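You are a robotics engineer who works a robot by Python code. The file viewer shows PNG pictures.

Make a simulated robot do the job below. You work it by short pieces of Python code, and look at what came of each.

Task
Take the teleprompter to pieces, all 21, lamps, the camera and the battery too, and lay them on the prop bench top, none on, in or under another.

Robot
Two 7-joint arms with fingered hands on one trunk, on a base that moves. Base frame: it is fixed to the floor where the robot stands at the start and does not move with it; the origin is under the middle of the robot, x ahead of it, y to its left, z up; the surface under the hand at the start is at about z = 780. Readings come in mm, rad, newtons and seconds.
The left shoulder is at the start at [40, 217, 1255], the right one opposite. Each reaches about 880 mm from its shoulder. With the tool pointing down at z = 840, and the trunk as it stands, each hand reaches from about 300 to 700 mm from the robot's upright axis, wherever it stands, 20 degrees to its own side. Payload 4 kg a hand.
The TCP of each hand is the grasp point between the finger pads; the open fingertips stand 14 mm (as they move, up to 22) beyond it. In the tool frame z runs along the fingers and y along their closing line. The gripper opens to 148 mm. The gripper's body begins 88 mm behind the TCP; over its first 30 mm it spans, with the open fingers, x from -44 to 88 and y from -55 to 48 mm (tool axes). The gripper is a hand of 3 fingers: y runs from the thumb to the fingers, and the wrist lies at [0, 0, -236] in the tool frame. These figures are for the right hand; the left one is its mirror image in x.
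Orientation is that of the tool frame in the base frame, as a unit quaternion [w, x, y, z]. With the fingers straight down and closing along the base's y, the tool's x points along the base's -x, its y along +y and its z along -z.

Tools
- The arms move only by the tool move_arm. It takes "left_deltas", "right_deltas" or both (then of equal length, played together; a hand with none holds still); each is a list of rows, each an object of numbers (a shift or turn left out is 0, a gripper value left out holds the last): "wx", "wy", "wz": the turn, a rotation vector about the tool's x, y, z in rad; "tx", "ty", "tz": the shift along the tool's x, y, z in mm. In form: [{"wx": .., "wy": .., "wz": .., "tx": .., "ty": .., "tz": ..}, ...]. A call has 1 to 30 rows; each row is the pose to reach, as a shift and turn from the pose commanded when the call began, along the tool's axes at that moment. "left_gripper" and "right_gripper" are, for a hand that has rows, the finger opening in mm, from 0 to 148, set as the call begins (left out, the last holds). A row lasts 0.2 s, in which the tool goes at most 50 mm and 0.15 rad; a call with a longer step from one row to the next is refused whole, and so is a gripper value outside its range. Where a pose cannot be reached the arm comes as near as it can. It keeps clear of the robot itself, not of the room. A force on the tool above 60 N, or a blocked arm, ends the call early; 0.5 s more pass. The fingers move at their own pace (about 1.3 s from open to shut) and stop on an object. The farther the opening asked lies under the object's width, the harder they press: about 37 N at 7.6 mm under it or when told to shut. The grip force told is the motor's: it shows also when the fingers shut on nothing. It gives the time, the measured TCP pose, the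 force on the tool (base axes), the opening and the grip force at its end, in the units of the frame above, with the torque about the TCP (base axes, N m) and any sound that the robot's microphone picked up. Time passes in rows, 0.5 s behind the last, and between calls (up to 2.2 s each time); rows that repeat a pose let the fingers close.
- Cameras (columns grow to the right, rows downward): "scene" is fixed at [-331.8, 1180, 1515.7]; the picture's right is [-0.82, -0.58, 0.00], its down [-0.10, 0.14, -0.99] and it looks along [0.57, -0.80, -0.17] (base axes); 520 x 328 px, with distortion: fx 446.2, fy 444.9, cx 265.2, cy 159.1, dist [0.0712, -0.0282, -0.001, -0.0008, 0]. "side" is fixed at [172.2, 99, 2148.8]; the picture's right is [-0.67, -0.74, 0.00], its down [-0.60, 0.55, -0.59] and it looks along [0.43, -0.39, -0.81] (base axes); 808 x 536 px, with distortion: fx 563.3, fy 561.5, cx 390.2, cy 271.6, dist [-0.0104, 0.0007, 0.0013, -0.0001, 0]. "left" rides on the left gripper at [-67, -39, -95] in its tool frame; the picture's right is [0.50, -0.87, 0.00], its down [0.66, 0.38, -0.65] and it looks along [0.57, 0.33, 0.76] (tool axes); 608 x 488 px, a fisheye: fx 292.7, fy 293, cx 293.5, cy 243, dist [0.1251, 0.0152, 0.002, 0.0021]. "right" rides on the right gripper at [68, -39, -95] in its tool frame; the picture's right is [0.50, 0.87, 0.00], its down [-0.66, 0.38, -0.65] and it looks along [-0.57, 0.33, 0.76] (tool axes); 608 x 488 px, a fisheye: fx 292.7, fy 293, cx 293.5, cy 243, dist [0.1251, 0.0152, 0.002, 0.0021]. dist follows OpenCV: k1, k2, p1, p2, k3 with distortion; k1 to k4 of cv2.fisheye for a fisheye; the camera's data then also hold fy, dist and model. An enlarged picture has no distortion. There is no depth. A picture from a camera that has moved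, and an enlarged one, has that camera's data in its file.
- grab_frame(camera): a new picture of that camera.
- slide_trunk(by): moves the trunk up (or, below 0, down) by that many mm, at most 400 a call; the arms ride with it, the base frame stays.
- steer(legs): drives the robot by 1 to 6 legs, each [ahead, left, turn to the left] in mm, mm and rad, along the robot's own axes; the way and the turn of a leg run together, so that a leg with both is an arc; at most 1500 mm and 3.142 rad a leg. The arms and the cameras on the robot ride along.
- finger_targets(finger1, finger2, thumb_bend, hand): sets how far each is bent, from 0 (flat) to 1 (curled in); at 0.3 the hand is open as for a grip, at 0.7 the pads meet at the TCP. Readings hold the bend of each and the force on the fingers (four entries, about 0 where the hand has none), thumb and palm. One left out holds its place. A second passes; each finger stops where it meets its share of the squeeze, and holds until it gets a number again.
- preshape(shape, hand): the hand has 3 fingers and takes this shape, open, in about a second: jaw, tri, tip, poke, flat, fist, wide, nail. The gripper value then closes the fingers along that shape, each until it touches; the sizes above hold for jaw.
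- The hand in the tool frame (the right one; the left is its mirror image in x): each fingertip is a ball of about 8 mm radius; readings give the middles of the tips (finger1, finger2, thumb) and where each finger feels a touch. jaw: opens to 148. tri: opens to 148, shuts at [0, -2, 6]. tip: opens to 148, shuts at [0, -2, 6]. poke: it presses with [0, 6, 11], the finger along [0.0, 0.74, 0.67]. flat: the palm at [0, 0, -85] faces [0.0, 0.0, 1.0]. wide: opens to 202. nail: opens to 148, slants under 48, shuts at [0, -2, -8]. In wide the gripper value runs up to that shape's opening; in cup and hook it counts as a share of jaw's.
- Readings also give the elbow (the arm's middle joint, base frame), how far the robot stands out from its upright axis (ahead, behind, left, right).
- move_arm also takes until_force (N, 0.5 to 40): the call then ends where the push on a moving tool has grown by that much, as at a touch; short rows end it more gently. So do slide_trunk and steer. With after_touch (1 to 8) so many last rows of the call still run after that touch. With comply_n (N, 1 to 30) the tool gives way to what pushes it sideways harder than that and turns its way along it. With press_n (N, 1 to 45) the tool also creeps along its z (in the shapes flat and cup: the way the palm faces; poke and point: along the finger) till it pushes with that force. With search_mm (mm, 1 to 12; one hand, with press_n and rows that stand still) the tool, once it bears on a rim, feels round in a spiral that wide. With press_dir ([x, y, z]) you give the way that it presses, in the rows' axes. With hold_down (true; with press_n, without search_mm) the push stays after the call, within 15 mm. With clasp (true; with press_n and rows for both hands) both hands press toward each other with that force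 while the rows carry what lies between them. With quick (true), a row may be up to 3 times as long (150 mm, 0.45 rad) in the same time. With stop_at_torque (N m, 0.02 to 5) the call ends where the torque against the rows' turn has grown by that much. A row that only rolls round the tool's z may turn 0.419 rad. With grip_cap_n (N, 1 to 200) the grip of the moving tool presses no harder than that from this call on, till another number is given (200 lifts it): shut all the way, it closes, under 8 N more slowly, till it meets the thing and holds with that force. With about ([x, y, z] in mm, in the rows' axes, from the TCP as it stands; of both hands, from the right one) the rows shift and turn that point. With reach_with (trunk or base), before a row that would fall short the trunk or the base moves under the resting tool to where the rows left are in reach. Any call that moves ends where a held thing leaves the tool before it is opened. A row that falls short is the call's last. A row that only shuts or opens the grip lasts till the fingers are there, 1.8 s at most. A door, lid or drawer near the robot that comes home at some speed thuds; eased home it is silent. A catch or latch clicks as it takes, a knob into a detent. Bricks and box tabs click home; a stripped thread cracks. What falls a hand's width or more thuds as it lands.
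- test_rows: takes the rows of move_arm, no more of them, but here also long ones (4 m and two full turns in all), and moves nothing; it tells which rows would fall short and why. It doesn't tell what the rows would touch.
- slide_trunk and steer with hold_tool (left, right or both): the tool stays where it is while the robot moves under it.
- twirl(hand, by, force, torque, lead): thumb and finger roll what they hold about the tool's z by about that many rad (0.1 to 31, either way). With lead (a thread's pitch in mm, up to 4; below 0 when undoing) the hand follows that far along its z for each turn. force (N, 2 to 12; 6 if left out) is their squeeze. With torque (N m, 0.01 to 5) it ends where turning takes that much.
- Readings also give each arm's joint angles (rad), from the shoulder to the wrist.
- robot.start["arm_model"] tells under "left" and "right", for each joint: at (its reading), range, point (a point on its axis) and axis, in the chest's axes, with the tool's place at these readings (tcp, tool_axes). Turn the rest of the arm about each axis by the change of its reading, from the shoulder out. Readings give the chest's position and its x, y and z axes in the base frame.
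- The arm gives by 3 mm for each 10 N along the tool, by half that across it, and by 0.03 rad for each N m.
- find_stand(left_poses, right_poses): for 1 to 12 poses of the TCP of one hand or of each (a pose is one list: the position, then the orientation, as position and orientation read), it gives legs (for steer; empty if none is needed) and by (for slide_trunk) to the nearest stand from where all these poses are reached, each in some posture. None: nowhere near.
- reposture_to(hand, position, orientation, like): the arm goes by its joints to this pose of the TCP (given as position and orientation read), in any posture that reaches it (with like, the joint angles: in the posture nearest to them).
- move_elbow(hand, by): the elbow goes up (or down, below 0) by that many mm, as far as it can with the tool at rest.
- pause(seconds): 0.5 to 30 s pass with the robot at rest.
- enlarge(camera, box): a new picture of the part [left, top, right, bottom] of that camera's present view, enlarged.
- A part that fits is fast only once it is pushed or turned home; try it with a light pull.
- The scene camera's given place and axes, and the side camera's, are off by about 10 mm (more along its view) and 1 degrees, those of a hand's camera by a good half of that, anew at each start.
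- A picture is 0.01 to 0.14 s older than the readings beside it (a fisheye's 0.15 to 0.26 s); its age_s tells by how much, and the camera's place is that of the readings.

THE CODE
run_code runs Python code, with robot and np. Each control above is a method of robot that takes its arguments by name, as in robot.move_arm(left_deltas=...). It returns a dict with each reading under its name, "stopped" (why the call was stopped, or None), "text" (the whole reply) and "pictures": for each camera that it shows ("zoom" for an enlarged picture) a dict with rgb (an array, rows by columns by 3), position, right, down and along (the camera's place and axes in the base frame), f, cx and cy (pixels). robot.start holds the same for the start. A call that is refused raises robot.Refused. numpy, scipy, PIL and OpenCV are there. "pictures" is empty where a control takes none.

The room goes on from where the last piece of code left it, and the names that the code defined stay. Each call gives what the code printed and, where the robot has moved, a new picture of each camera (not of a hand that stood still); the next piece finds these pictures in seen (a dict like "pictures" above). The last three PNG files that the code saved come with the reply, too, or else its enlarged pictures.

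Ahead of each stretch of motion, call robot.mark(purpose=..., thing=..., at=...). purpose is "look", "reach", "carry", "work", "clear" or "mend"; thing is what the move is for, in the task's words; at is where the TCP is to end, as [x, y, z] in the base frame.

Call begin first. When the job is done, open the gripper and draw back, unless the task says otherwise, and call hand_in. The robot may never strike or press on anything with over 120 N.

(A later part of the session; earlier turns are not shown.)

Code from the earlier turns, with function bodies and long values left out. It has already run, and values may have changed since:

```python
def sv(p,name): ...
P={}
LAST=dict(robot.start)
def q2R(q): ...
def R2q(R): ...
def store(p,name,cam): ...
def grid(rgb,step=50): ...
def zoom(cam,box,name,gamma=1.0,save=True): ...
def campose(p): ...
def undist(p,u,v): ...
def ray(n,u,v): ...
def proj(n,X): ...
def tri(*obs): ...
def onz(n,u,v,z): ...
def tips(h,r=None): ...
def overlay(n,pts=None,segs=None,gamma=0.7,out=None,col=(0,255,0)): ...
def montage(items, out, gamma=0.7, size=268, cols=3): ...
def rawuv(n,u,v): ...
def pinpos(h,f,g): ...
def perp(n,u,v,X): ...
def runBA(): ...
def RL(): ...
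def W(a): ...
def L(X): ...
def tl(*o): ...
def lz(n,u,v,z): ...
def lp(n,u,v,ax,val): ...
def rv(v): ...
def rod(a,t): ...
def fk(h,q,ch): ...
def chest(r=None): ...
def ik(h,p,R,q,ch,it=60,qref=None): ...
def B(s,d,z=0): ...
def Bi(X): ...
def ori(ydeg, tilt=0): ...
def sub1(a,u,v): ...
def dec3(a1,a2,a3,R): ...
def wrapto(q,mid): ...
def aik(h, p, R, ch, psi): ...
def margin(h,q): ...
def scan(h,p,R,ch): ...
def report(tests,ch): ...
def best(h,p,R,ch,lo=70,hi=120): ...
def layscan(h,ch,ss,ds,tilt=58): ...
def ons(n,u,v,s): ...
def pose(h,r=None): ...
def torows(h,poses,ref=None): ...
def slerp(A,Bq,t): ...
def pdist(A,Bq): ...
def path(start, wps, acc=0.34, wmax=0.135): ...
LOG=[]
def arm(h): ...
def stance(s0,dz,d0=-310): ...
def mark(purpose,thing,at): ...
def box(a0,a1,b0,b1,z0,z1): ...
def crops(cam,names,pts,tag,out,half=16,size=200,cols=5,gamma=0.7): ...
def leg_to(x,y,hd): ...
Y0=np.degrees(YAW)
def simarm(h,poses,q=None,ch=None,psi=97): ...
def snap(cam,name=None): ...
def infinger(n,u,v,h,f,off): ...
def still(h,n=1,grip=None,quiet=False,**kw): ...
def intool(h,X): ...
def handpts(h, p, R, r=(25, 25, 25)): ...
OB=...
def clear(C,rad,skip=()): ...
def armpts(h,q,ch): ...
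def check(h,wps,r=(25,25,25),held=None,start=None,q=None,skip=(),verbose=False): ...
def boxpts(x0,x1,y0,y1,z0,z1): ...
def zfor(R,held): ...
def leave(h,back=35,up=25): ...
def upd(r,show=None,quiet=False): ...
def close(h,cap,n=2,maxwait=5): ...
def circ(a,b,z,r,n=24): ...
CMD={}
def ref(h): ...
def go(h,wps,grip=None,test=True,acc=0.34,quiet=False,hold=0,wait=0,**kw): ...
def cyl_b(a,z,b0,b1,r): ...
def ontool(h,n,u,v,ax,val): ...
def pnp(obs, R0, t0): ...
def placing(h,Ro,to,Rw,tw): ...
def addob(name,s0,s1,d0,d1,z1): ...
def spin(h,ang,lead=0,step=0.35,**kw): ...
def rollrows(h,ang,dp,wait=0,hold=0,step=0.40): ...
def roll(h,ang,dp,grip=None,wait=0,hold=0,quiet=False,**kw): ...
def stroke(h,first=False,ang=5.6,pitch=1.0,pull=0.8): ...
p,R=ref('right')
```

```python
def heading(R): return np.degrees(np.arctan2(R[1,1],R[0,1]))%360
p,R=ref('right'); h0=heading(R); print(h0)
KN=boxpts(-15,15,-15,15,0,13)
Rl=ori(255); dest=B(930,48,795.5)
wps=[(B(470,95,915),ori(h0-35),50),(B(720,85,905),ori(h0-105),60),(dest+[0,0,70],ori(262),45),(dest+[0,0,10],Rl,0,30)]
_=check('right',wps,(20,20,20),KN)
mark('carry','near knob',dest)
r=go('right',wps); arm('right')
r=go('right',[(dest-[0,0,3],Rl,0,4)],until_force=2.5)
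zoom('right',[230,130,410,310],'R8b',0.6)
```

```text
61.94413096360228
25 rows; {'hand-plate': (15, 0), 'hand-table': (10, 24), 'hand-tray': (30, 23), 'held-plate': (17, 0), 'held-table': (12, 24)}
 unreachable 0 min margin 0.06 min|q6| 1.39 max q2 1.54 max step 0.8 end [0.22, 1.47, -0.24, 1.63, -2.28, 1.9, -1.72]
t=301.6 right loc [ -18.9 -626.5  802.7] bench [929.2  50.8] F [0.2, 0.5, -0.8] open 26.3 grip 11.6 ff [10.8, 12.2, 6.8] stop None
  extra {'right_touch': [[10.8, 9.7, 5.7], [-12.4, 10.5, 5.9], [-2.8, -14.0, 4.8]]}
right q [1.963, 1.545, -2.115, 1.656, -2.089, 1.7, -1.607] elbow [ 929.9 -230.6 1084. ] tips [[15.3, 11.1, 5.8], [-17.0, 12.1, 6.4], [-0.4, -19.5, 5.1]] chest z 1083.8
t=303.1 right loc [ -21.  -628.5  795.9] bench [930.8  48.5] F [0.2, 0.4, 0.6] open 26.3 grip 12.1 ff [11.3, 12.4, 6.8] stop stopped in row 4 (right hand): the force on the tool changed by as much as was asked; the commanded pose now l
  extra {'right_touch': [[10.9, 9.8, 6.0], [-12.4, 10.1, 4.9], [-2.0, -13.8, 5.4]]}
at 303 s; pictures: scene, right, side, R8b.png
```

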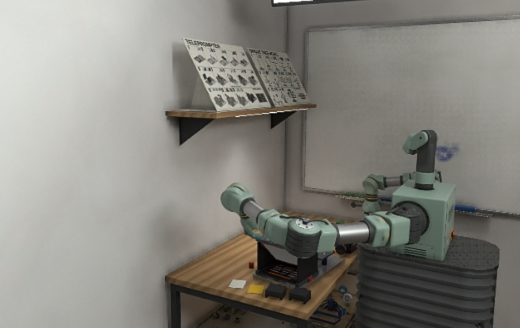

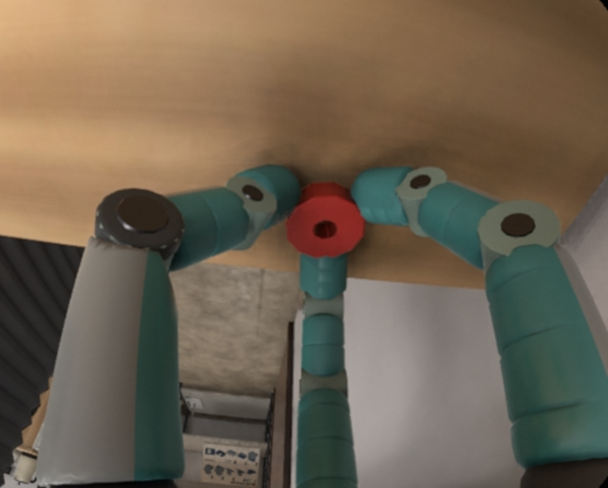

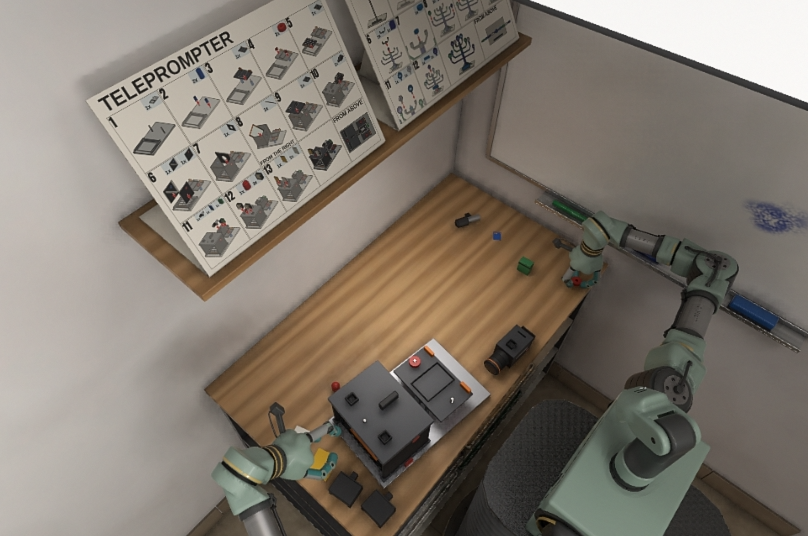

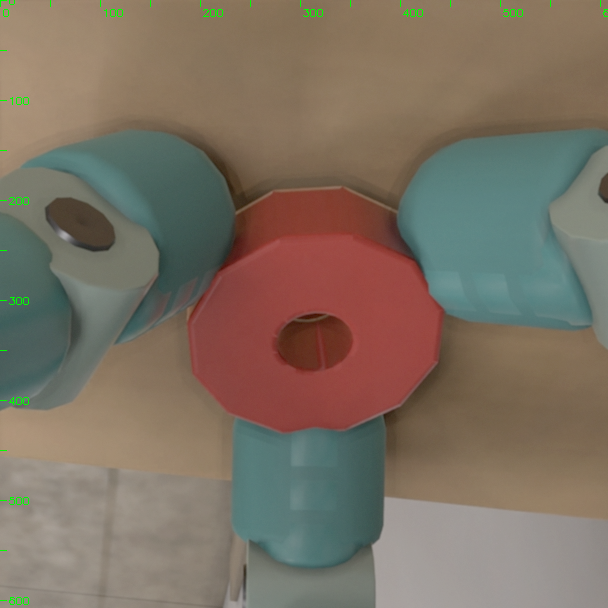

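```python
p,R=ref('right'); mark('clear','near knob',p+[0,0,50])
pk=W([68.5,-72.5,856]); hv=pk+[0,0,35]; Rk=ori(92)
wps=[(p+[0,0,45],R,25,30),(B(800,150,900),ori(215),60),(B(500,210,915),ori(120),40),(hv,Rk,0,30)]
_=check('right',wps,(27,27,27))
mark('reach','far knob',pk)
r=go('right',wps,grip=38,wait=2); arm('right')
zoom('right',[230,100,410,280],'R8',0.6,save=False)
overlay('R8',pts=W([[68.5,-72.5,855.2]]),segs=circ(68.5,-72.5,851.6,15),gamma=0.6)
print(proj('R8',W([[68.5,-72.5,855.2]])))
```

```text
26 rows; {'hand-plate': (19, 25), 'hand-table': (10, 0), 'hand-tray': (27, 1)}
 unreachable 0 min margin 0.39 min|q6| 1.7 max q2 1.54 max step 1.63 end [1.5, 0.28, -1.32, 1.49, -2.47, 2.26, 2.03]
t=310.6 right loc [ 68.2 -71.6 888.8] bench [392.8 217.6] F [-0.6, -0.8, 0.5] open 38.4 grip 0.2 ff [0.0, 0.0, 0.0] stop None
right q [1.627, 0.297, -1.513, 1.513, -2.204, 2.025, 2.19] elbow [ 642.1   88.9 1104.2] tips [[23.5, 14.2, 6.2], [-22.7, 14.3, 6.2], [-0.6, -26.7, 5.6]] chest z 1081.5
[[297.4 298.4]]
at 311 s; pictures: scene, right, side, R8.png
```

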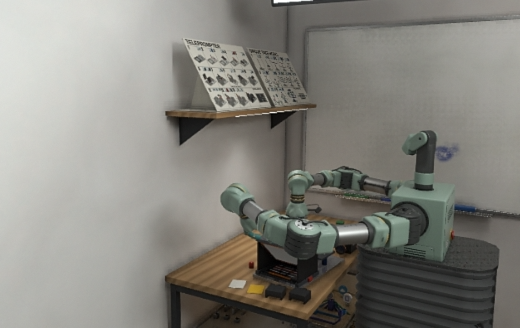

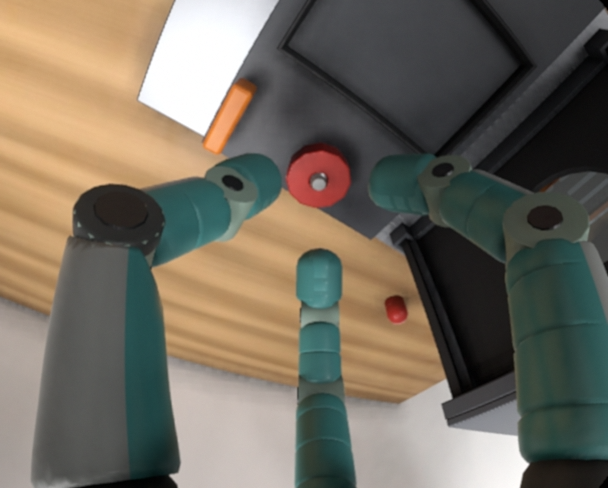

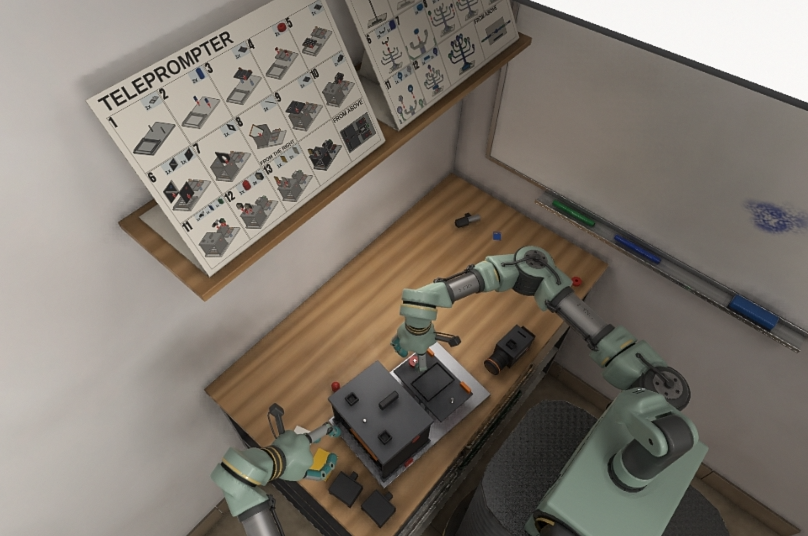

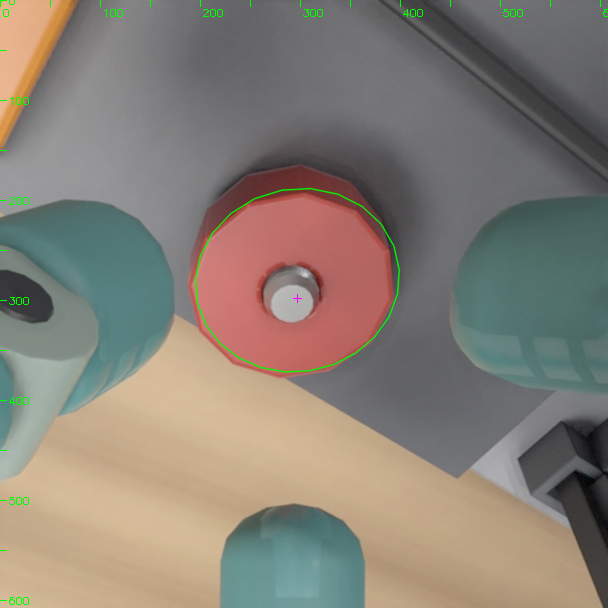

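```python
def axishit(n,u,v):
    c,d=ray(n,u,v); c=P[n]['tR'].T@(c-P[n]['tp']); d=P[n]['tR'].T@d
    t=-(c[:2]@d[:2])/(d[:2]@d[:2]); X=c+d*t; return X,P[n]['tp'][2]-X[2]
print(axishit('K0',311,331)); X=lz('R8',291,303,855.6); print(X)
pk=W([X[0],X[1],857])
r=go('right',[(pk+[0,0,9],Rk,3,12),(pk,Rk,0,5)],until_force=3.5)
zoom('right',[284,175,364,255],'K2',0.8)
```

```text
(array([0.8, 1. , 3.4]), np.float64(855.996967255305))
[ 69.5 -73.  855.6]
t=312.5 right loc [ 69.6 -74.  856. ] bench [395.4 218.7] F [0.3, 0.9, 0.5] open 38.4 grip 0.1 ff [0.0, 0.1, 0.1] stop None
at 313 s; pictures: scene, right, side, K2.png
```

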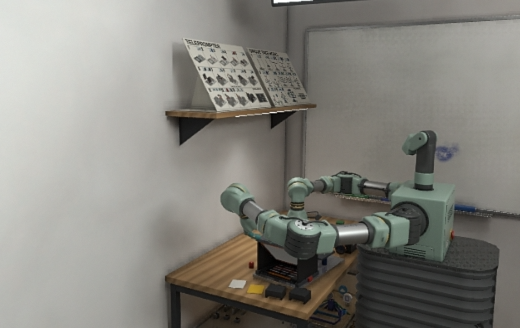

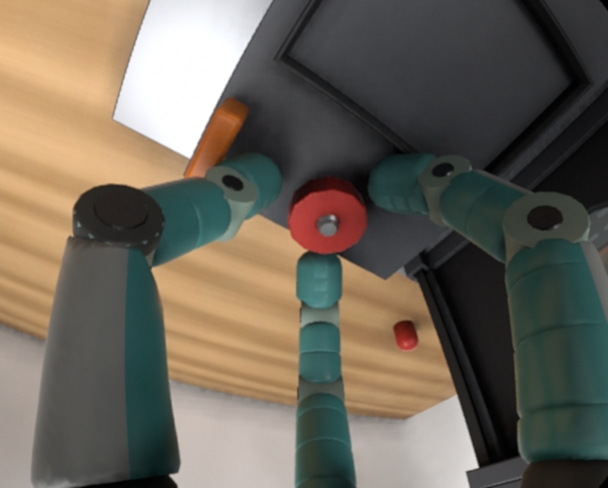

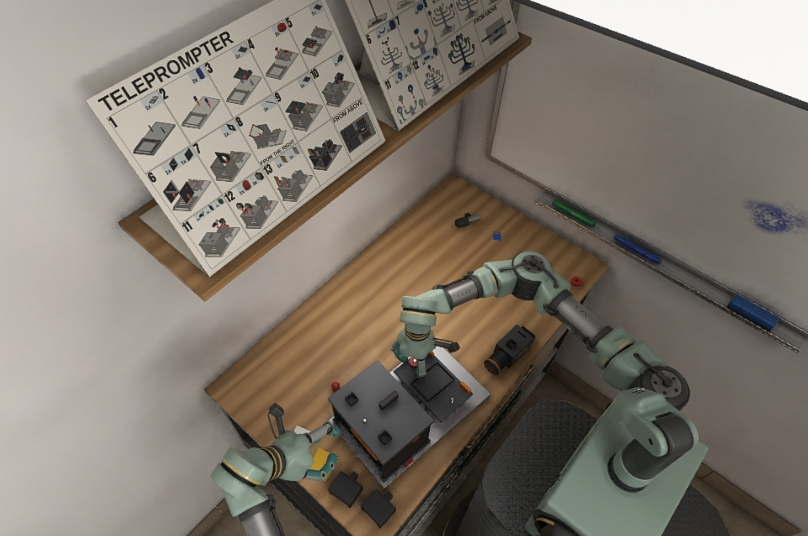

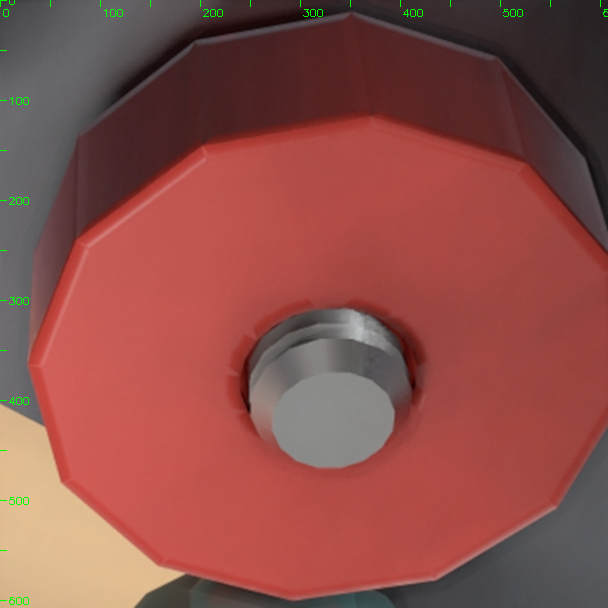

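```python
X=ontool('right','K2',334,420,2,0.6); off=X[:2]-[0.8,1.0]; print(X,off)
p,R=ref('right'); p2=p+R@[off[0],off[1],0]
mark('work','far knob',p2)
r=upd(robot.move_arm(right_deltas=torows('right',[(p2,R)]*3,(p,R)),right_gripper=0,grip_cap_n=12),show='right'); CMD['right']=(p2,R)
for i in range(3):
    if min(LAST['right_finger forces'][k] for k in(0,1,4))>4: break
    upd(robot.pause(seconds=0.5),show='right')
r=roll('right',-5.2,[0,0,1.3],hold=2,stop_at_torque=0.5); print(LAST['right_joint angles'],LAST['right_torque'])
zoom('right',[284,175,364,255],'K2',0.8)
```

```text
[0.9 1.6 0.6] [0.1 0.6]
t=314.0 right loc [ 69.3 -73.7 855.5] bench [395.  218.4] F [1.85, -1.12, 0.41] open 25.5 grip 11.9 ff [9.5, 10.9, 11.4] stop None
  extra {'right_touch': [[11.8, 7.9, 4.9], [-13.2, 7.5, 6.2], [1.1, -13.8, 5.9]]}
t=317.3 right loc [ 68.8 -73.2 855.9] bench [394.5 218. ] F [-0.95, -3.85, 0.0] open 25.4 grip 12.6 ff [11.6, 9.4, 10.7] stop None
  extra {'right_touch': [[13.8, 8.5, 4.6], [-11.4, 7.8, 4.7], [1.0, -13.1, 5.1]]}
[1.845, 0.258, -1.967, 1.524, -1.719, 1.508, -2.819] [-0.01, 0.04, -0.03]
at 317 s; pictures: scene, right, side, K2.png
```

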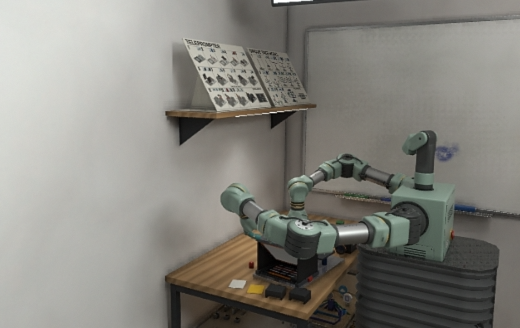

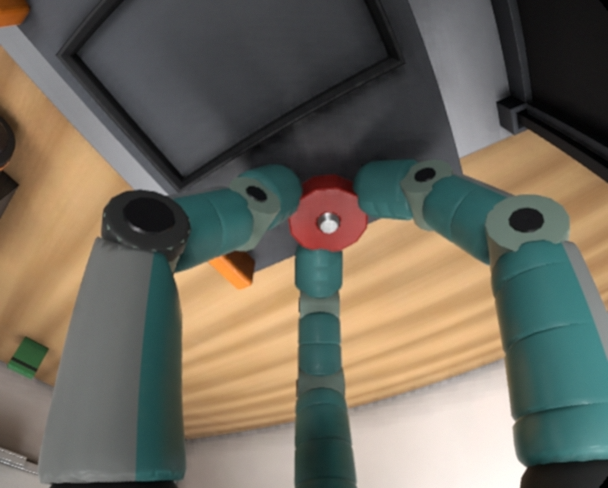

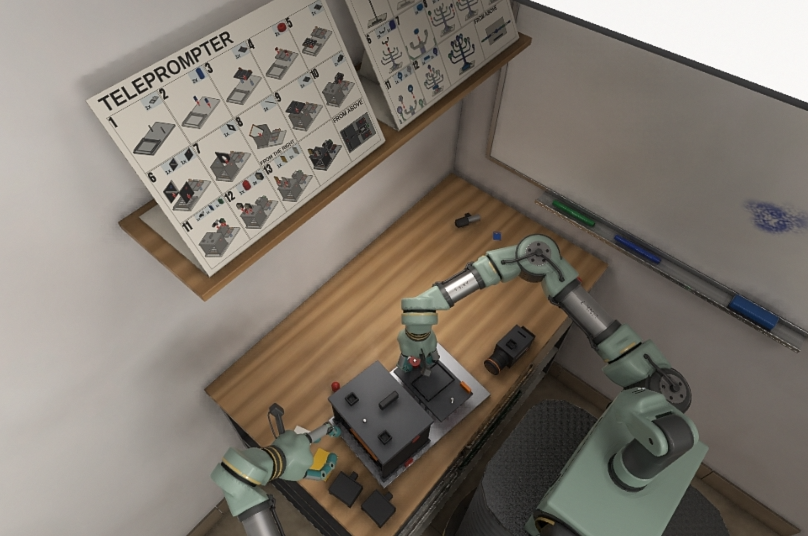

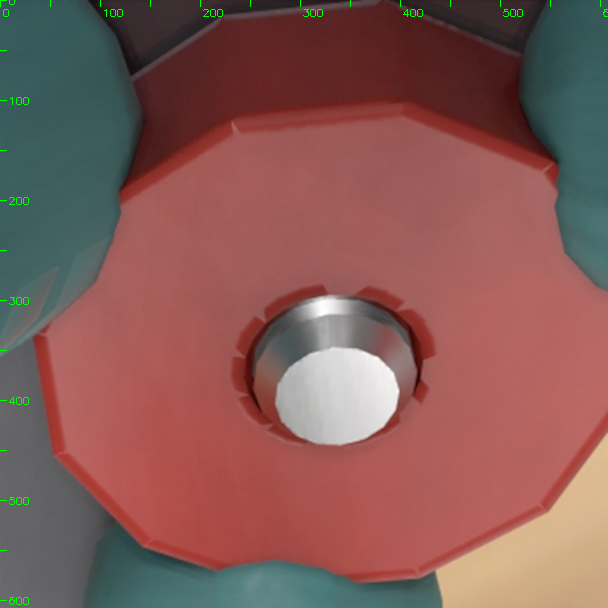

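```python
def stroke(h,down,ang=5.5,pitch=1.25,pull=1.5):
    roll(h,ang,[0,0,-down],grip=34,wait=1,quiet=True)
    still(h,1,0,quiet=True,grip_cap_n=12)
    for i in range(3):
        if min(LAST[h+'_finger forces'][k] for k in(0,1,4))>4: break
        upd(robot.pause(seconds=0.5),quiet=True)
    z0=LAST[h+'_position'][2]; q0=LAST[h+'_joint angles'][6]
    r=roll(h,-ang,[0,0,pitch*ang/2/np.pi+pull],hold=2,quiet=True,stop_at_torque=0.5)
    f=LAST[h+'_finger forces']
    print(f"t={LAST['time_s']} z {z0}->{LAST[h+'_position'][2]} q7 {q0}->{LAST[h+'_joint angles'][6]} F",r.get(h+'_mean force'),'T',LAST[h+'_torque'][2],'ff',[f[0],f[1],f[4]],r.get('heard'),r['stopped'])
    return r
for i in range(4):
    r=stroke('right',0.3 if i==0 else 1.8)
    if r['stopped'] or r.get('heard') or r['right_mean force'][2]>-0.8: break
zoom('right',[284,175,364,255],'K2',0.8)
```

```text
t=327.4 z 856.8->858.2 q7 2.536->-2.812 F [-0.77, -0.87, -2.66] T -0.02 ff [10.5, 8.8, 10.0] None None
t=337.1 z 857.5->858.5 q7 2.552->-2.812 F [0.82, -2.1, -2.39] T 0.01 ff [10.3, 10.0, 9.2] None None
t=346.2 z 860.5->860.3 q7 2.548->-2.806 F [-1.25, -2.11, -2.63] T -0.02 ff [10.8, 10.4, 10.9] None None
t=355.9 z 860.2->862.7 q7 2.571->-2.805 F [0.33, -0.59, -0.32] T -0.04 ff [8.9, 9.4, 6.2] None None
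at 356 s; pictures: scene, right, side, K2.png
```

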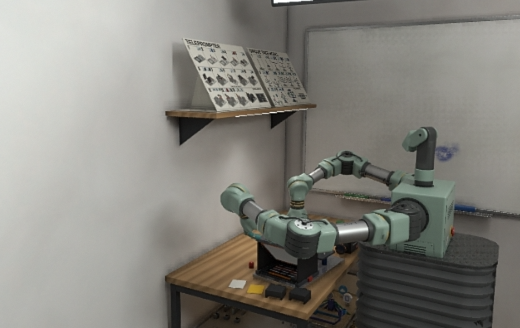

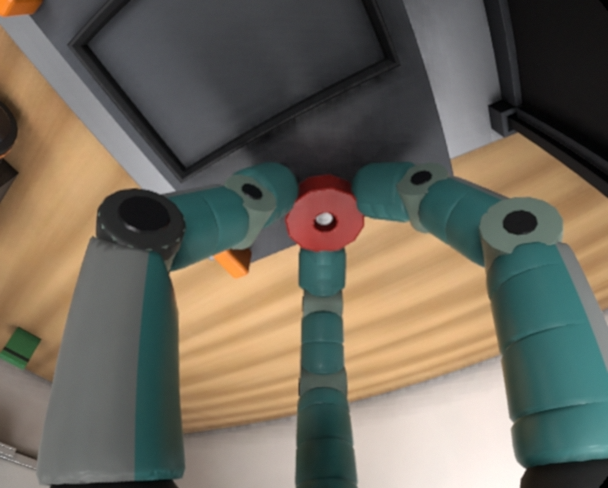

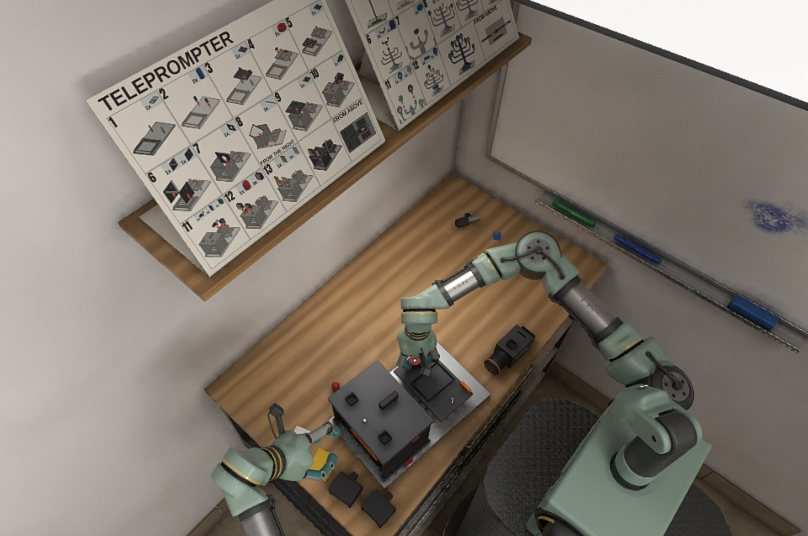

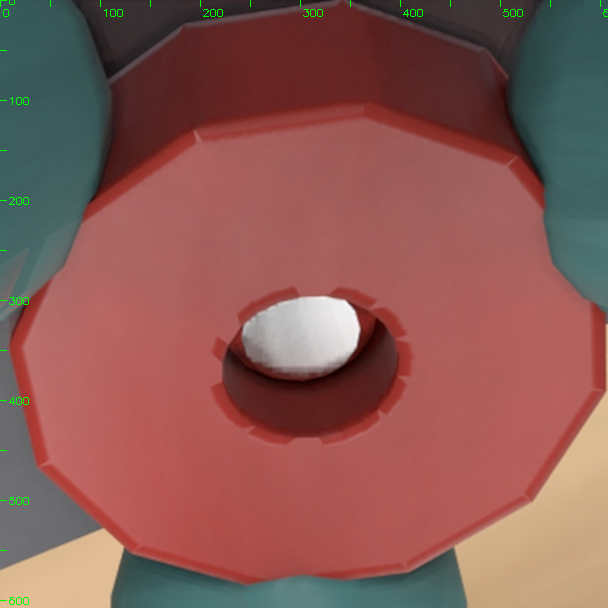

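```python
p,R=ref('right'); h0=heading(R); print(h0)
Rl=ori(255); dest=B(928,120,795.5); mark('carry','far knob',dest)
r=go('right',[(p+[0,0,22],R,0,8)],until_force=4)
addob('knob1',913,947,32,65,793)
wps=[(B(490,215,915),ori(h0-35),50),(B(740,160,905),ori(h0-100),60),(dest+[0,0,75],ori(262),45),(dest+[0,0,8],Rl,0,30)]
_=check('right',wps,(20,20,20),KN)
if not r['stopped'] and LAST['right_opening']>20:
    r=go('right',wps); arm('right')
    r=go('right',[(dest-[0,0,3],Rl,0,4)],until_force=2.5)
zoom('right',[230,130,410,310],'R8b',0.6)
```

```text
29.848753356842554
t=358.1 right loc [ 68.5 -71.9 883.6] bench [393.1 217.9] F [0.4, -0.6, -0.3] open 24.0 grip 8.0 ff [9.2, 9.2, 6.4] stop None
  extra {'right_touch': [[11.9, 7.9, 5.9], [-11.3, 9.2, 5.4], [1.9, -14.9, 5.7]]}
22 rows; {'hand-plate': (13, 0), 'hand-battery': (16, 21), 'hand-knob1': (19, 21), 'hand-table': (8, 21), 'held-plate': (15, 0), 'held-table': (10, 21)}
 unreachable 0 min margin 0.06 min|q6| 1.45 max q2 1.31 max step 0.19 end [1.85, 1.31, -2.15, 1.38, -1.88, 1.53, -1.61]
t=363.7 right loc [  52.3 -615.6  802.3] bench [928.8 122.9] F [-0.2, -0.7, 1.0] open 24.2 grip 8.5 ff [10.4, 6.5, 7.3] stop None
  extra {'right_touch': [[13.4, 7.9, 6.4], [-10.4, 8.6, 6.1], [-0.2, -15.0, 6.1]]}
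right q [1.845, 1.319, -2.119, 1.403, -1.906, 1.546, -1.6] elbow [ 912.  -149.8 1112.4] tips [[17.3, 9.7, 5.7], [-14.9, 11.2, 5.4], [0.0, -19.5, 5.0]] chest z 1092.4
t=365.1 right loc [  51.  -615.2  794.8] bench [928.1 121.6] F [-0.5, -0.2, -0.6] open 24.8 grip 9.0 ff [11.1, 7.1, 8.5] stop stopped in row 3 (right hand): the force on the tool changed by as much as was asked; the commanded pose now l
  extra {'right_touch': [[12.6, 8.7, 6.6], [-8.7, 9.6, 5.2], [1.8, -14.2, 5.3]]}
at 365 s; pictures: scene, right, side, R8b.png
```

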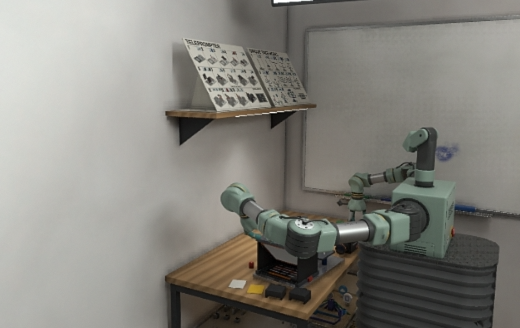

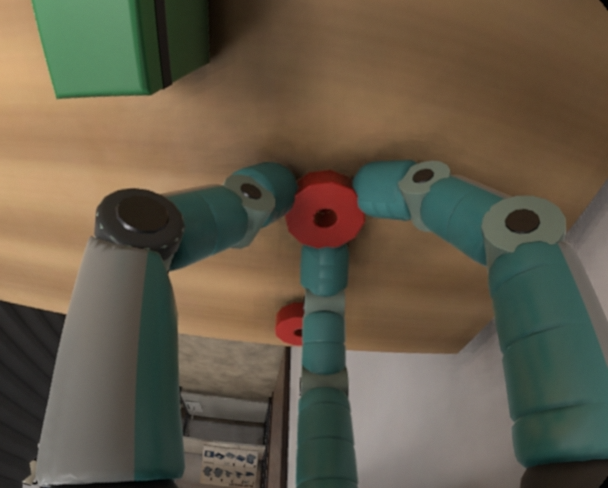

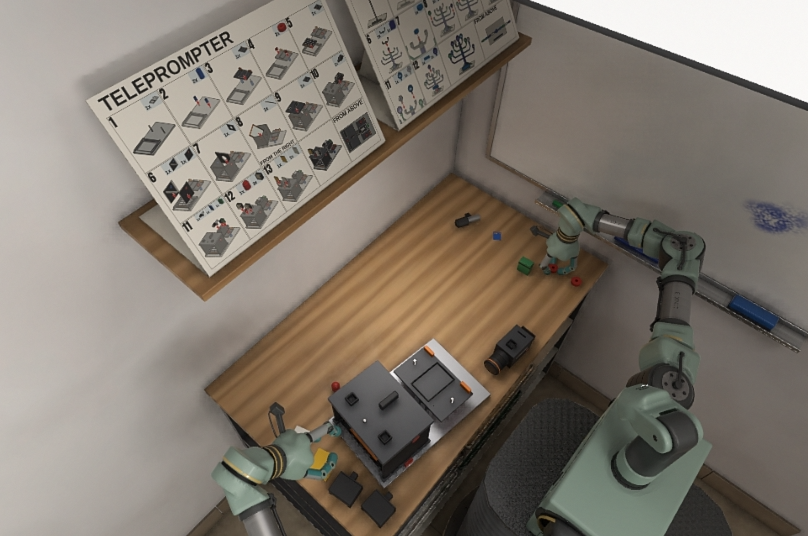

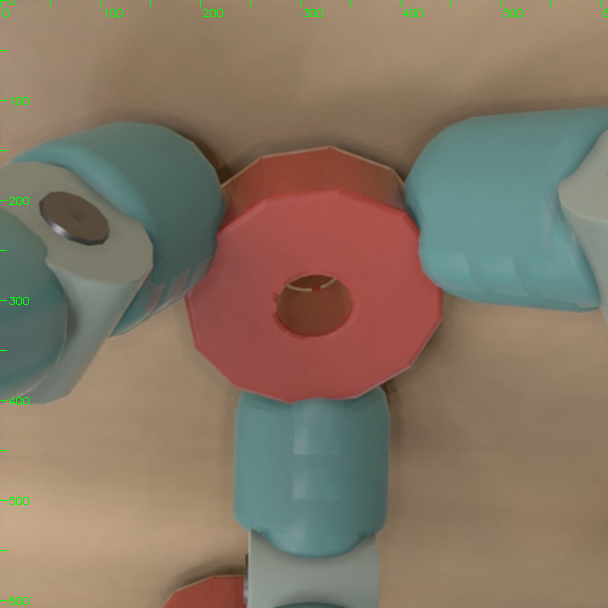

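```python
p,R=ref('right'); mark('clear','far knob',p+[0,0,60])
addob('knob2',911,945,104,138,793)
Rp=ori(270+Y0); pp=W([1,-94.5,842]); hv=pp+[0,0,50]
wps=[(p+[0,0,85],R,30,30),(B(560,150,905),ori(266),60),(hv,Rp,0,35)]
_=check('right',wps,(28,28,28))
mark('reach','camera plate',pp)
r=go('right',wps,grip=40,wait=2); arm('right')
r=upd(robot.preshape(shape='wide',hand='right'),show='right'); print(LAST['right_fingertips'])
zoom('right',[100,0,560,460],'R8',0.6,save=False)
overlay('R8',segs=box(-87,88.5,-127,-17.5,832.5,838.5),gamma=0.6)
zoom('side',[380,320,500,430],'S5b',save=False); overlay('S5b',segs=box(-87,88.5,-127,-17.5,832.5,838.5),gamma=0.6)
```

```text
18 rows; {'hand-plate': (20, 17), 'hand-battery': (13, 0), 'hand-knob1': (15, 0), 'hand-knob2': (-4, 0), 'hand-table': (8, 0), 'hand-tray': (26, 2)}
 unreachable 0 min margin 0.09 min|q6| 1.53 max q2 1.3 max step 0.15 end [1.85, 0.37, -1.84, 1.82, -1.84, 1.62, -0.51]
t=371.4 right loc [ -0.1 -93.8 892.7] bench [404.9 146.8] F [0.1, -0.7, -0.1] open 39.5 grip 0.3 ff [0.0, 0.1, 0.0] stop None
right q [1.806, 0.38, -1.763, 1.84, -1.908, 1.7, -0.51] elbow [ 673.2   71.7 1170.5] tips [[24.0, 14.3, 6.3], [-23.5, 14.0, 5.9], [-0.5, -27.0, 6.3]] chest z 1090.5
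t=372.2 right loc [  0.2 -93.9 892.7] bench [405.  147.1] F [-0.2, -0.5, -0.8] open 171.2 grip 0.1 ff [0.0, 0.1, 0.0] stop None
[[93.1, 53.8, -10.5], [-93.9, 53.7, -11.7], [0.1, -106.5, -10.1]]
at 372 s; pictures: scene, right, side, R8.png, S5b.png
```

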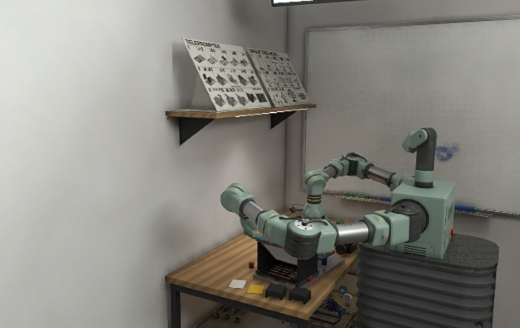

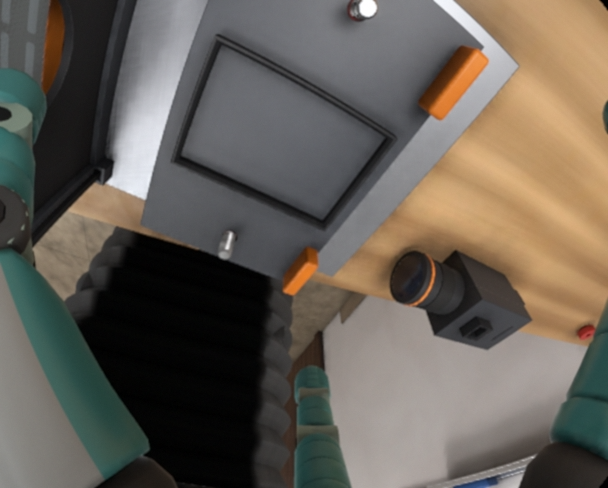

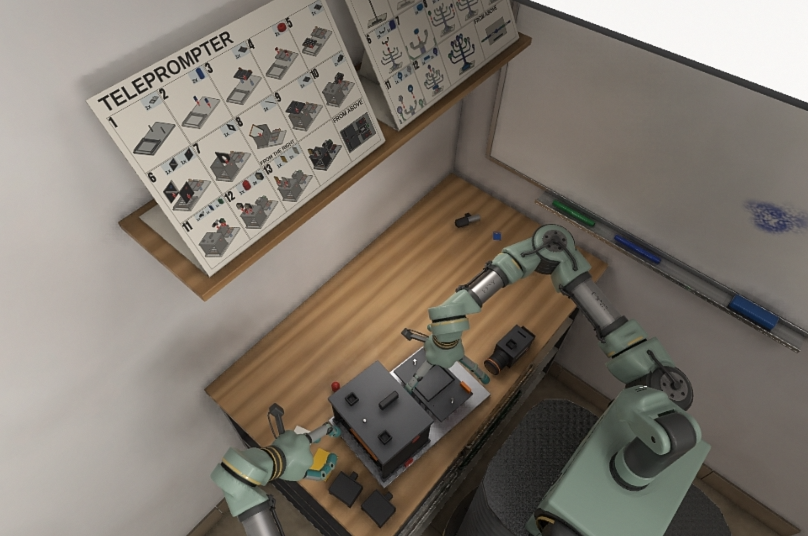

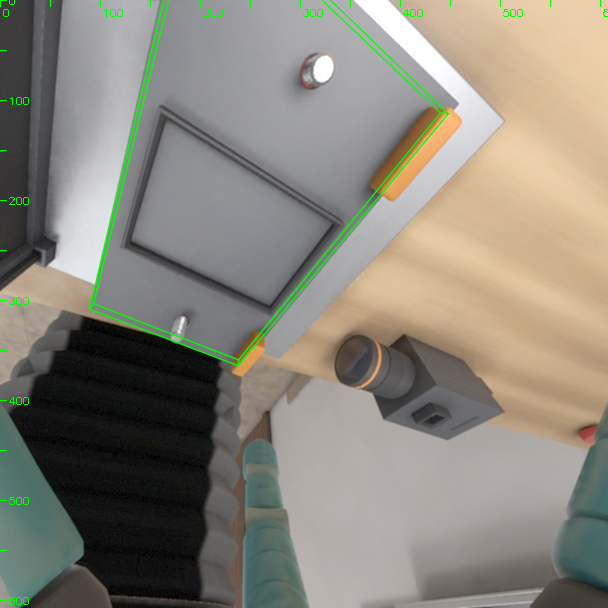

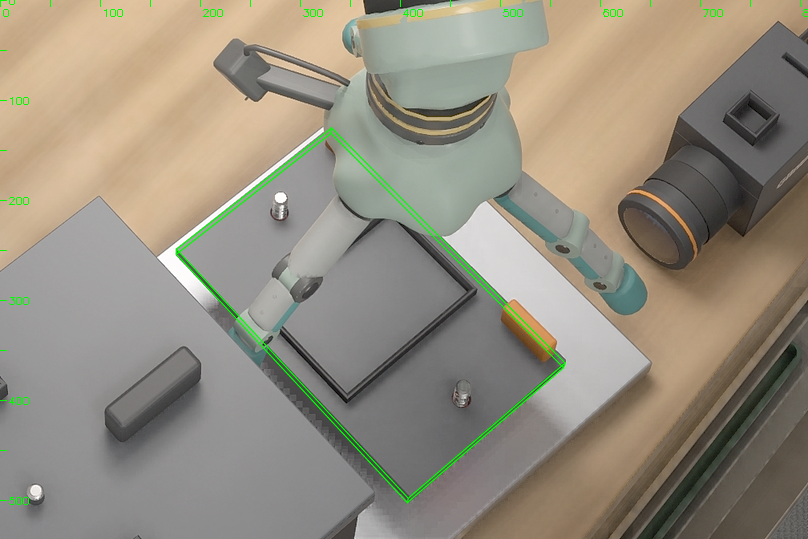

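```python
pp=W([1.5,-94.5,842])
r=go('right',[(pp,Rp,0,12)],grip=178,until_force=3); print(LAST['right_fingertips'])
if not r['stopped']: r=close('right',14)
zoom('side',[380,320,500,430],'S5b',0.6)
```

```text
t=374.9 right loc [  2.  -94.6 842.3] bench [406.  148.8] F [0.2, 0.6, 0.5] open 178.2 grip 0.2 ff [0.1, 0.1, 0.0] stop None
[[83.8, 48.5, -4.4], [-84.1, 47.4, -4.0], [0.4, -96.3, -4.1]]
t=376.9 right loc [  1.8 -94.9 842.4] bench [406.3 148.5] F [-0.15, -0.25, -0.08] open 139.8 grip 0.1 ff [0.0, 2.1, 1.1] stop None
  extra {'right_touch': [None, [-63.6, 32.0, 4.2], [-0.3, -78.4, 1.8]]}
t=377.4 right loc [  0.6 -94.6 843.6] bench [405.7 147.4] F [-0.77, -1.33, 0.54] open 139.1 grip 0.1 ff [0.0, 3.1, 1.4] stop None
  extra {'right_touch': [None, [-61.5, 31.6, 4.0], [-0.8, -78.3, 1.9]]}
t=377.9 right loc [  0.7 -94.1 843.9] bench [405.3 147.6] F [-1.56, -1.61, 0.87] open 137.3 grip 14.4 ff [4.6, 6.2, 8.9] stop None
  extra {'right_touch': [[61.8, 31.2, 4.7], [-59.4, 31.9, 3.8], [-0.2, -78.3, 2.5]]}
  tips [[61.9, 38.2, 6.5], [-58.6, 38.2, 5.4], [0.8, -84.5, 5.6]]
at 378 s; pictures: scene, right, side, S5b.png
```

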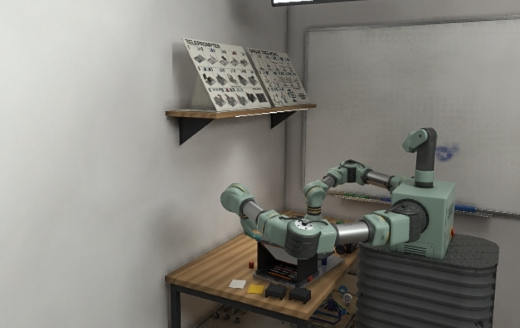

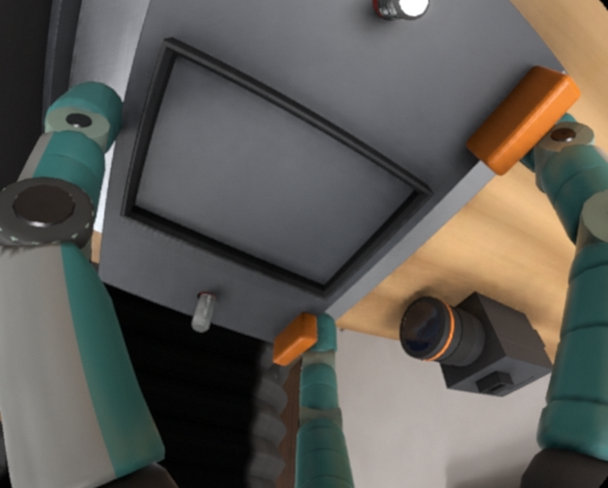

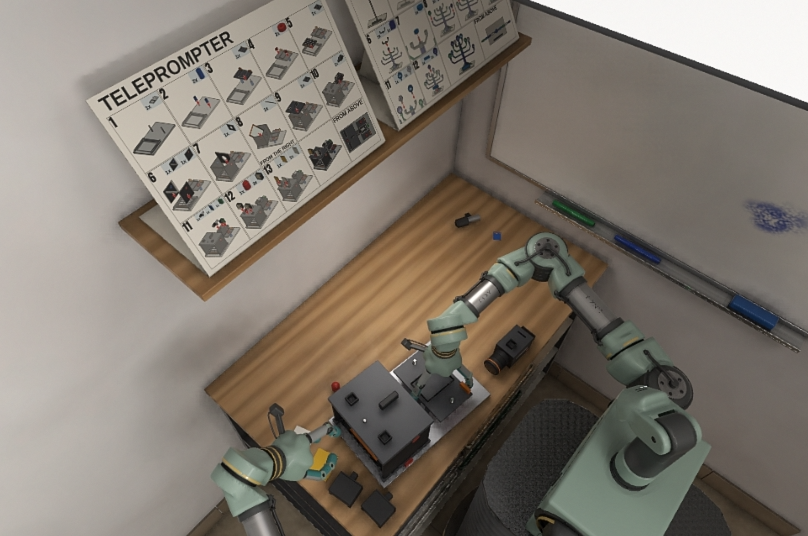

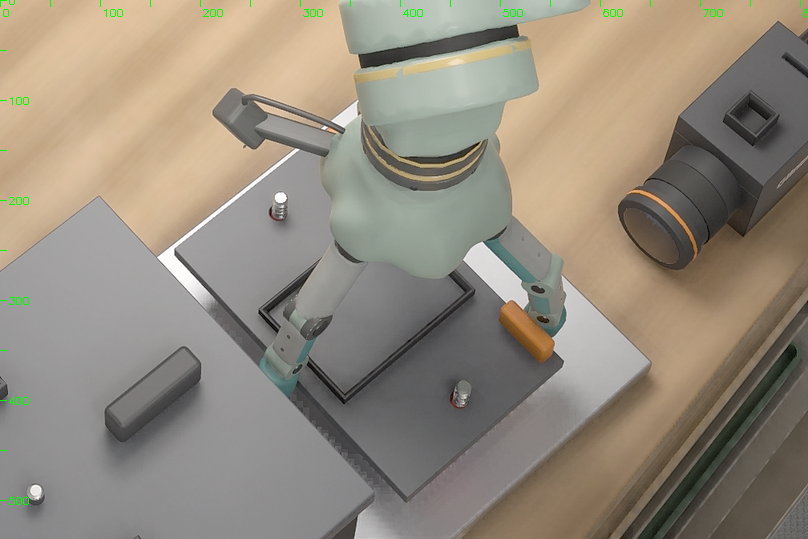

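```python
mark('carry','camera plate',B(792,112,795))
p,R=ref('right')
r=go('right',[(p+[0,0,34],R,0,10)],until_force=8); print(LAST['right_fingertips'],LAST['right_torque'])
zoom('side',[380,320,500,430],'S5b',0.6)
```

```text
t=379.9 right loc [  0.3 -94.1 874.4] bench [405.2 147.2] F [0.5, -0.3, -2.0] open 131.0 grip 13.8 ff [8.3, 11.5, 18.6] stop None
  extra {'right_touch': [[56.3, 28.8, 8.3], [-52.6, 29.4, 6.8], [-0.2, -81.2, 4.1]]}
[[57.2, 33.8, 8.1], [-53.4, 33.5, 7.5], [-0.3, -85.7, 4.1]] [-0.07, -0.05, -0.01]
at 380 s; pictures: scene, right, side, S5b.png
```

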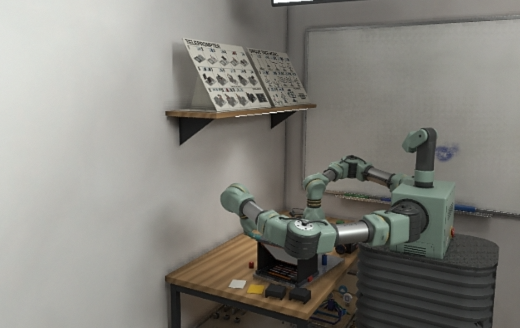

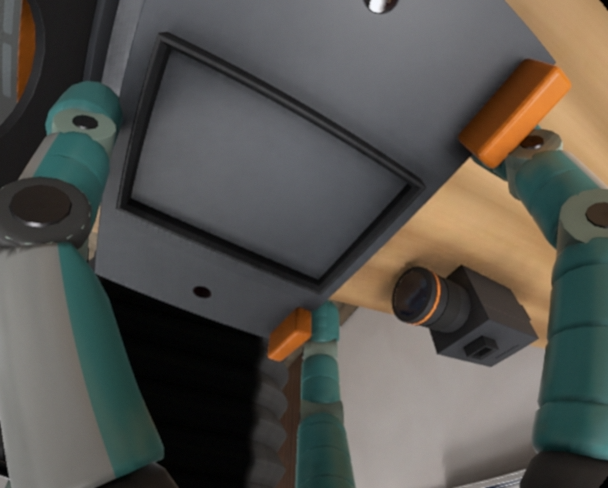

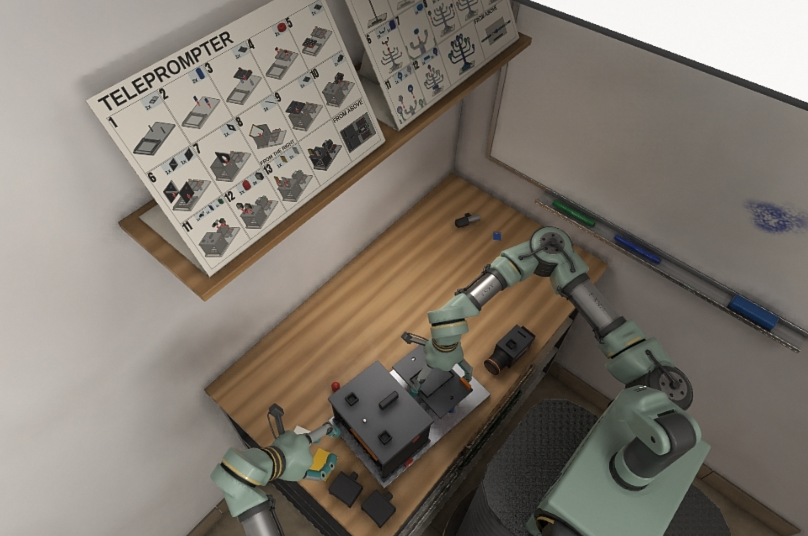

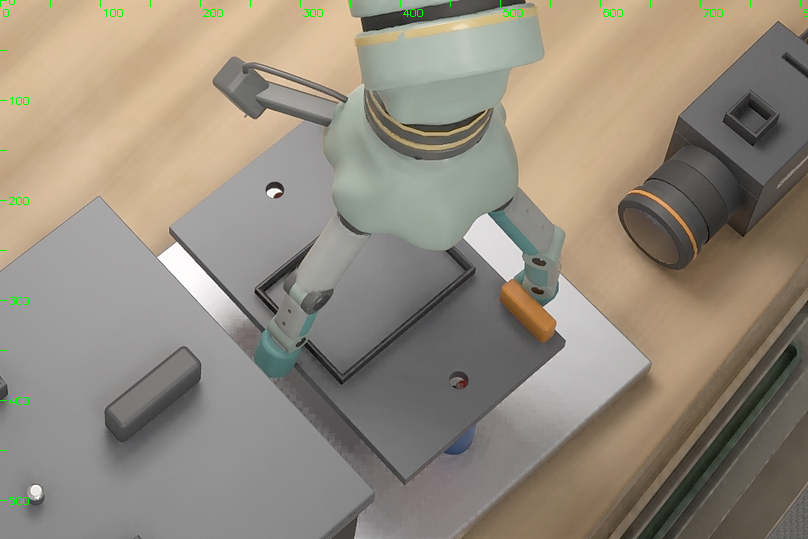

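```python
OB['plate']=(-78,78,-83,-62,792,856)
PL=boxpts(-88,88,-81,29,2,11)
Rl=ori(276.6,-1); dest=B(793,118,796.5)
p,R=ref('right')
wps=[(B(520,140,895),ori(272),50),(B(793,118,890),Rl,60),(dest+[0,0,10],Rl,0,25)]
_=check('right',wps,(66,66,86),PL)
mark('carry','camera plate',dest)
r=go('right',wps); arm('right')
r=go('right',[(dest-[0,0,5],Rl,0,4)],until_force=3); print(LAST['right_fingertips'])
zoom('side',[470,230,600,350],'S9',0.7)
```

```text
14 rows; {'hand-plate': (18, 2), 'hand-battery': (13, 13), 'hand-camera': (21, 11), 'hand-table': (12, 13), 'held-plate': (19, 2), 'held-camera': (8, 10), 'held-table': (14, 13)}
 unreachable 0 min margin 0.51 min|q6| 1.7 max q2 1.28 max step 0.14 end [1.57, 1.28, -1.74, 1.8, -2.14, 1.7, -1.56]
t=382.4 right loc [  24.7 -412.6  891.3] bench [723.9 125. ] F [0.5, 0.3, 0.2] open 84.6 grip 0.1 ff [0.0, 0.0, 0.1] stop stopped in row 11 (right hand): the held thing left the tool; the commanded pose is now the measured one
right q [1.993, 1.15, -2.002, 1.936, -1.988, 1.778, -1.358] elbow [ 887.3 -105.3 1151.9] tips [[45.5, 25.5, 5.7], [-30.3, 17.7, 5.5], [-0.2, -59.1, 5.9]] chest z 1090.5
t=386.8 right loc [  24.9 -447.6  841.6] bench [758.5 120.2] F [0.8, -0.3, 0.4] open 0.0 grip 13.9 ff [0.0, 0.0, 0.0] stop None
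t=390.5 right loc [  28.5 -478.1  795.1] bench [789.2 119.3] F [-1.0, 0.7, 1.9] open 0.0 grip 14.1 ff [0.0, 0.0, 0.1] stop stopped in row 15 (right hand): the force on the tool changed by as much as was asked; the commanded pose now 
[[6.4, 2.3, 5.8], [-4.4, 2.5, 5.7], [0.5, -7.1, 5.6]]
at 391 s; pictures: scene, right, side, S9.png
```

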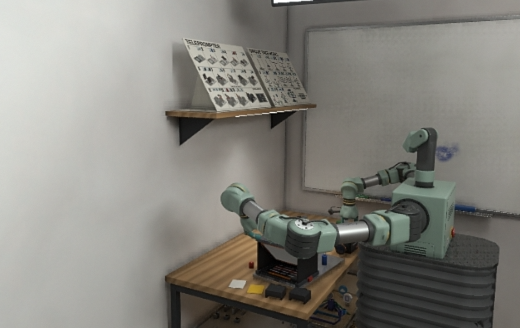

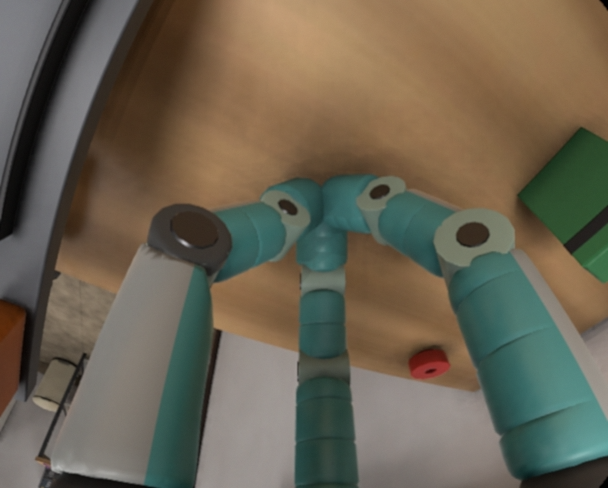

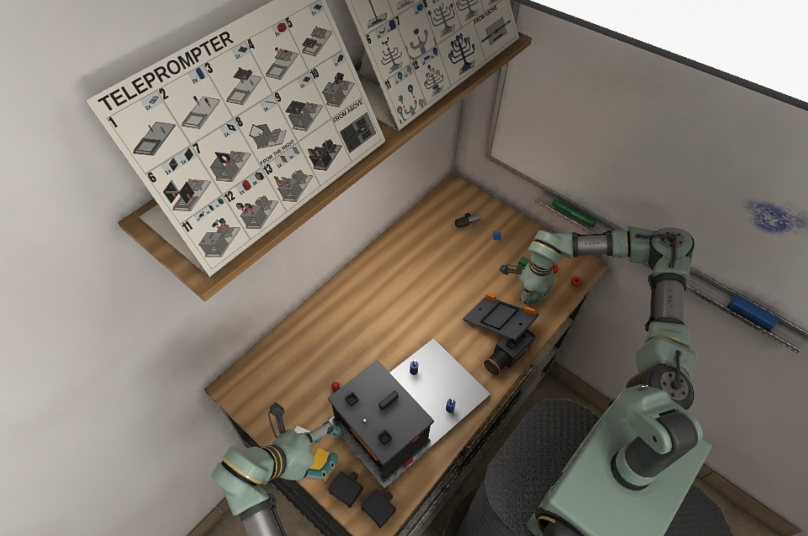

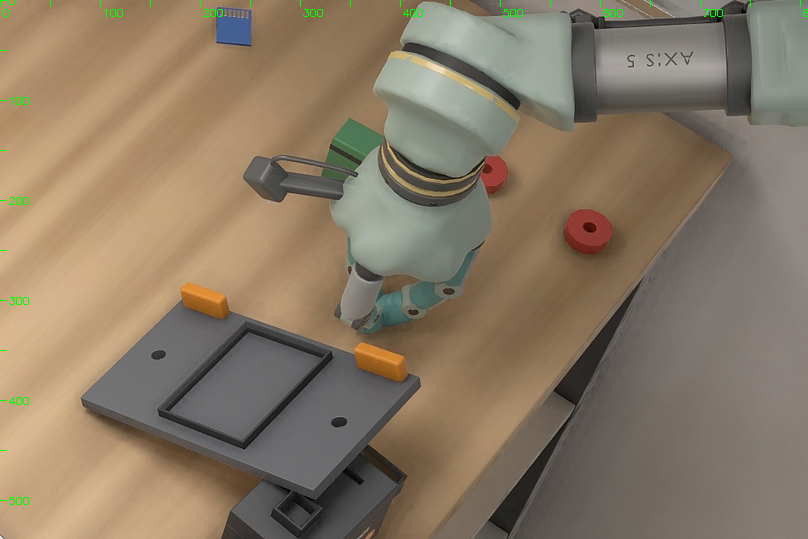

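```python
print([ (l.get('time_s'),l.get('heard')) for l in LOG[-4:]]); print(LOG[-3]['text'][-300:])
zoom('side',[455,280,555,380],'S9',0.6)
zoom('right',[0,0,200,488],'R9',0.6)
```

```text
[(379.9, None), (382.4, None), (386.8, None), (390.5, None)]
g: [77.7, -400.1, 0.118]
stands out: [605.0, 276.0, 581.0, 612.0]
chest position: [81.7, -396.6, 1090.5]
chest axes: [[0.9933, 0.1157, -0.0047], [-0.1157, 0.9933, -0.0011], [0.0046, 0.0016, 1.0]]
stopped in row 11 (right hand): the held thing left the tool; the commanded pose is now the measured one
at 391 s; pictures: S9.png, R9.png
```

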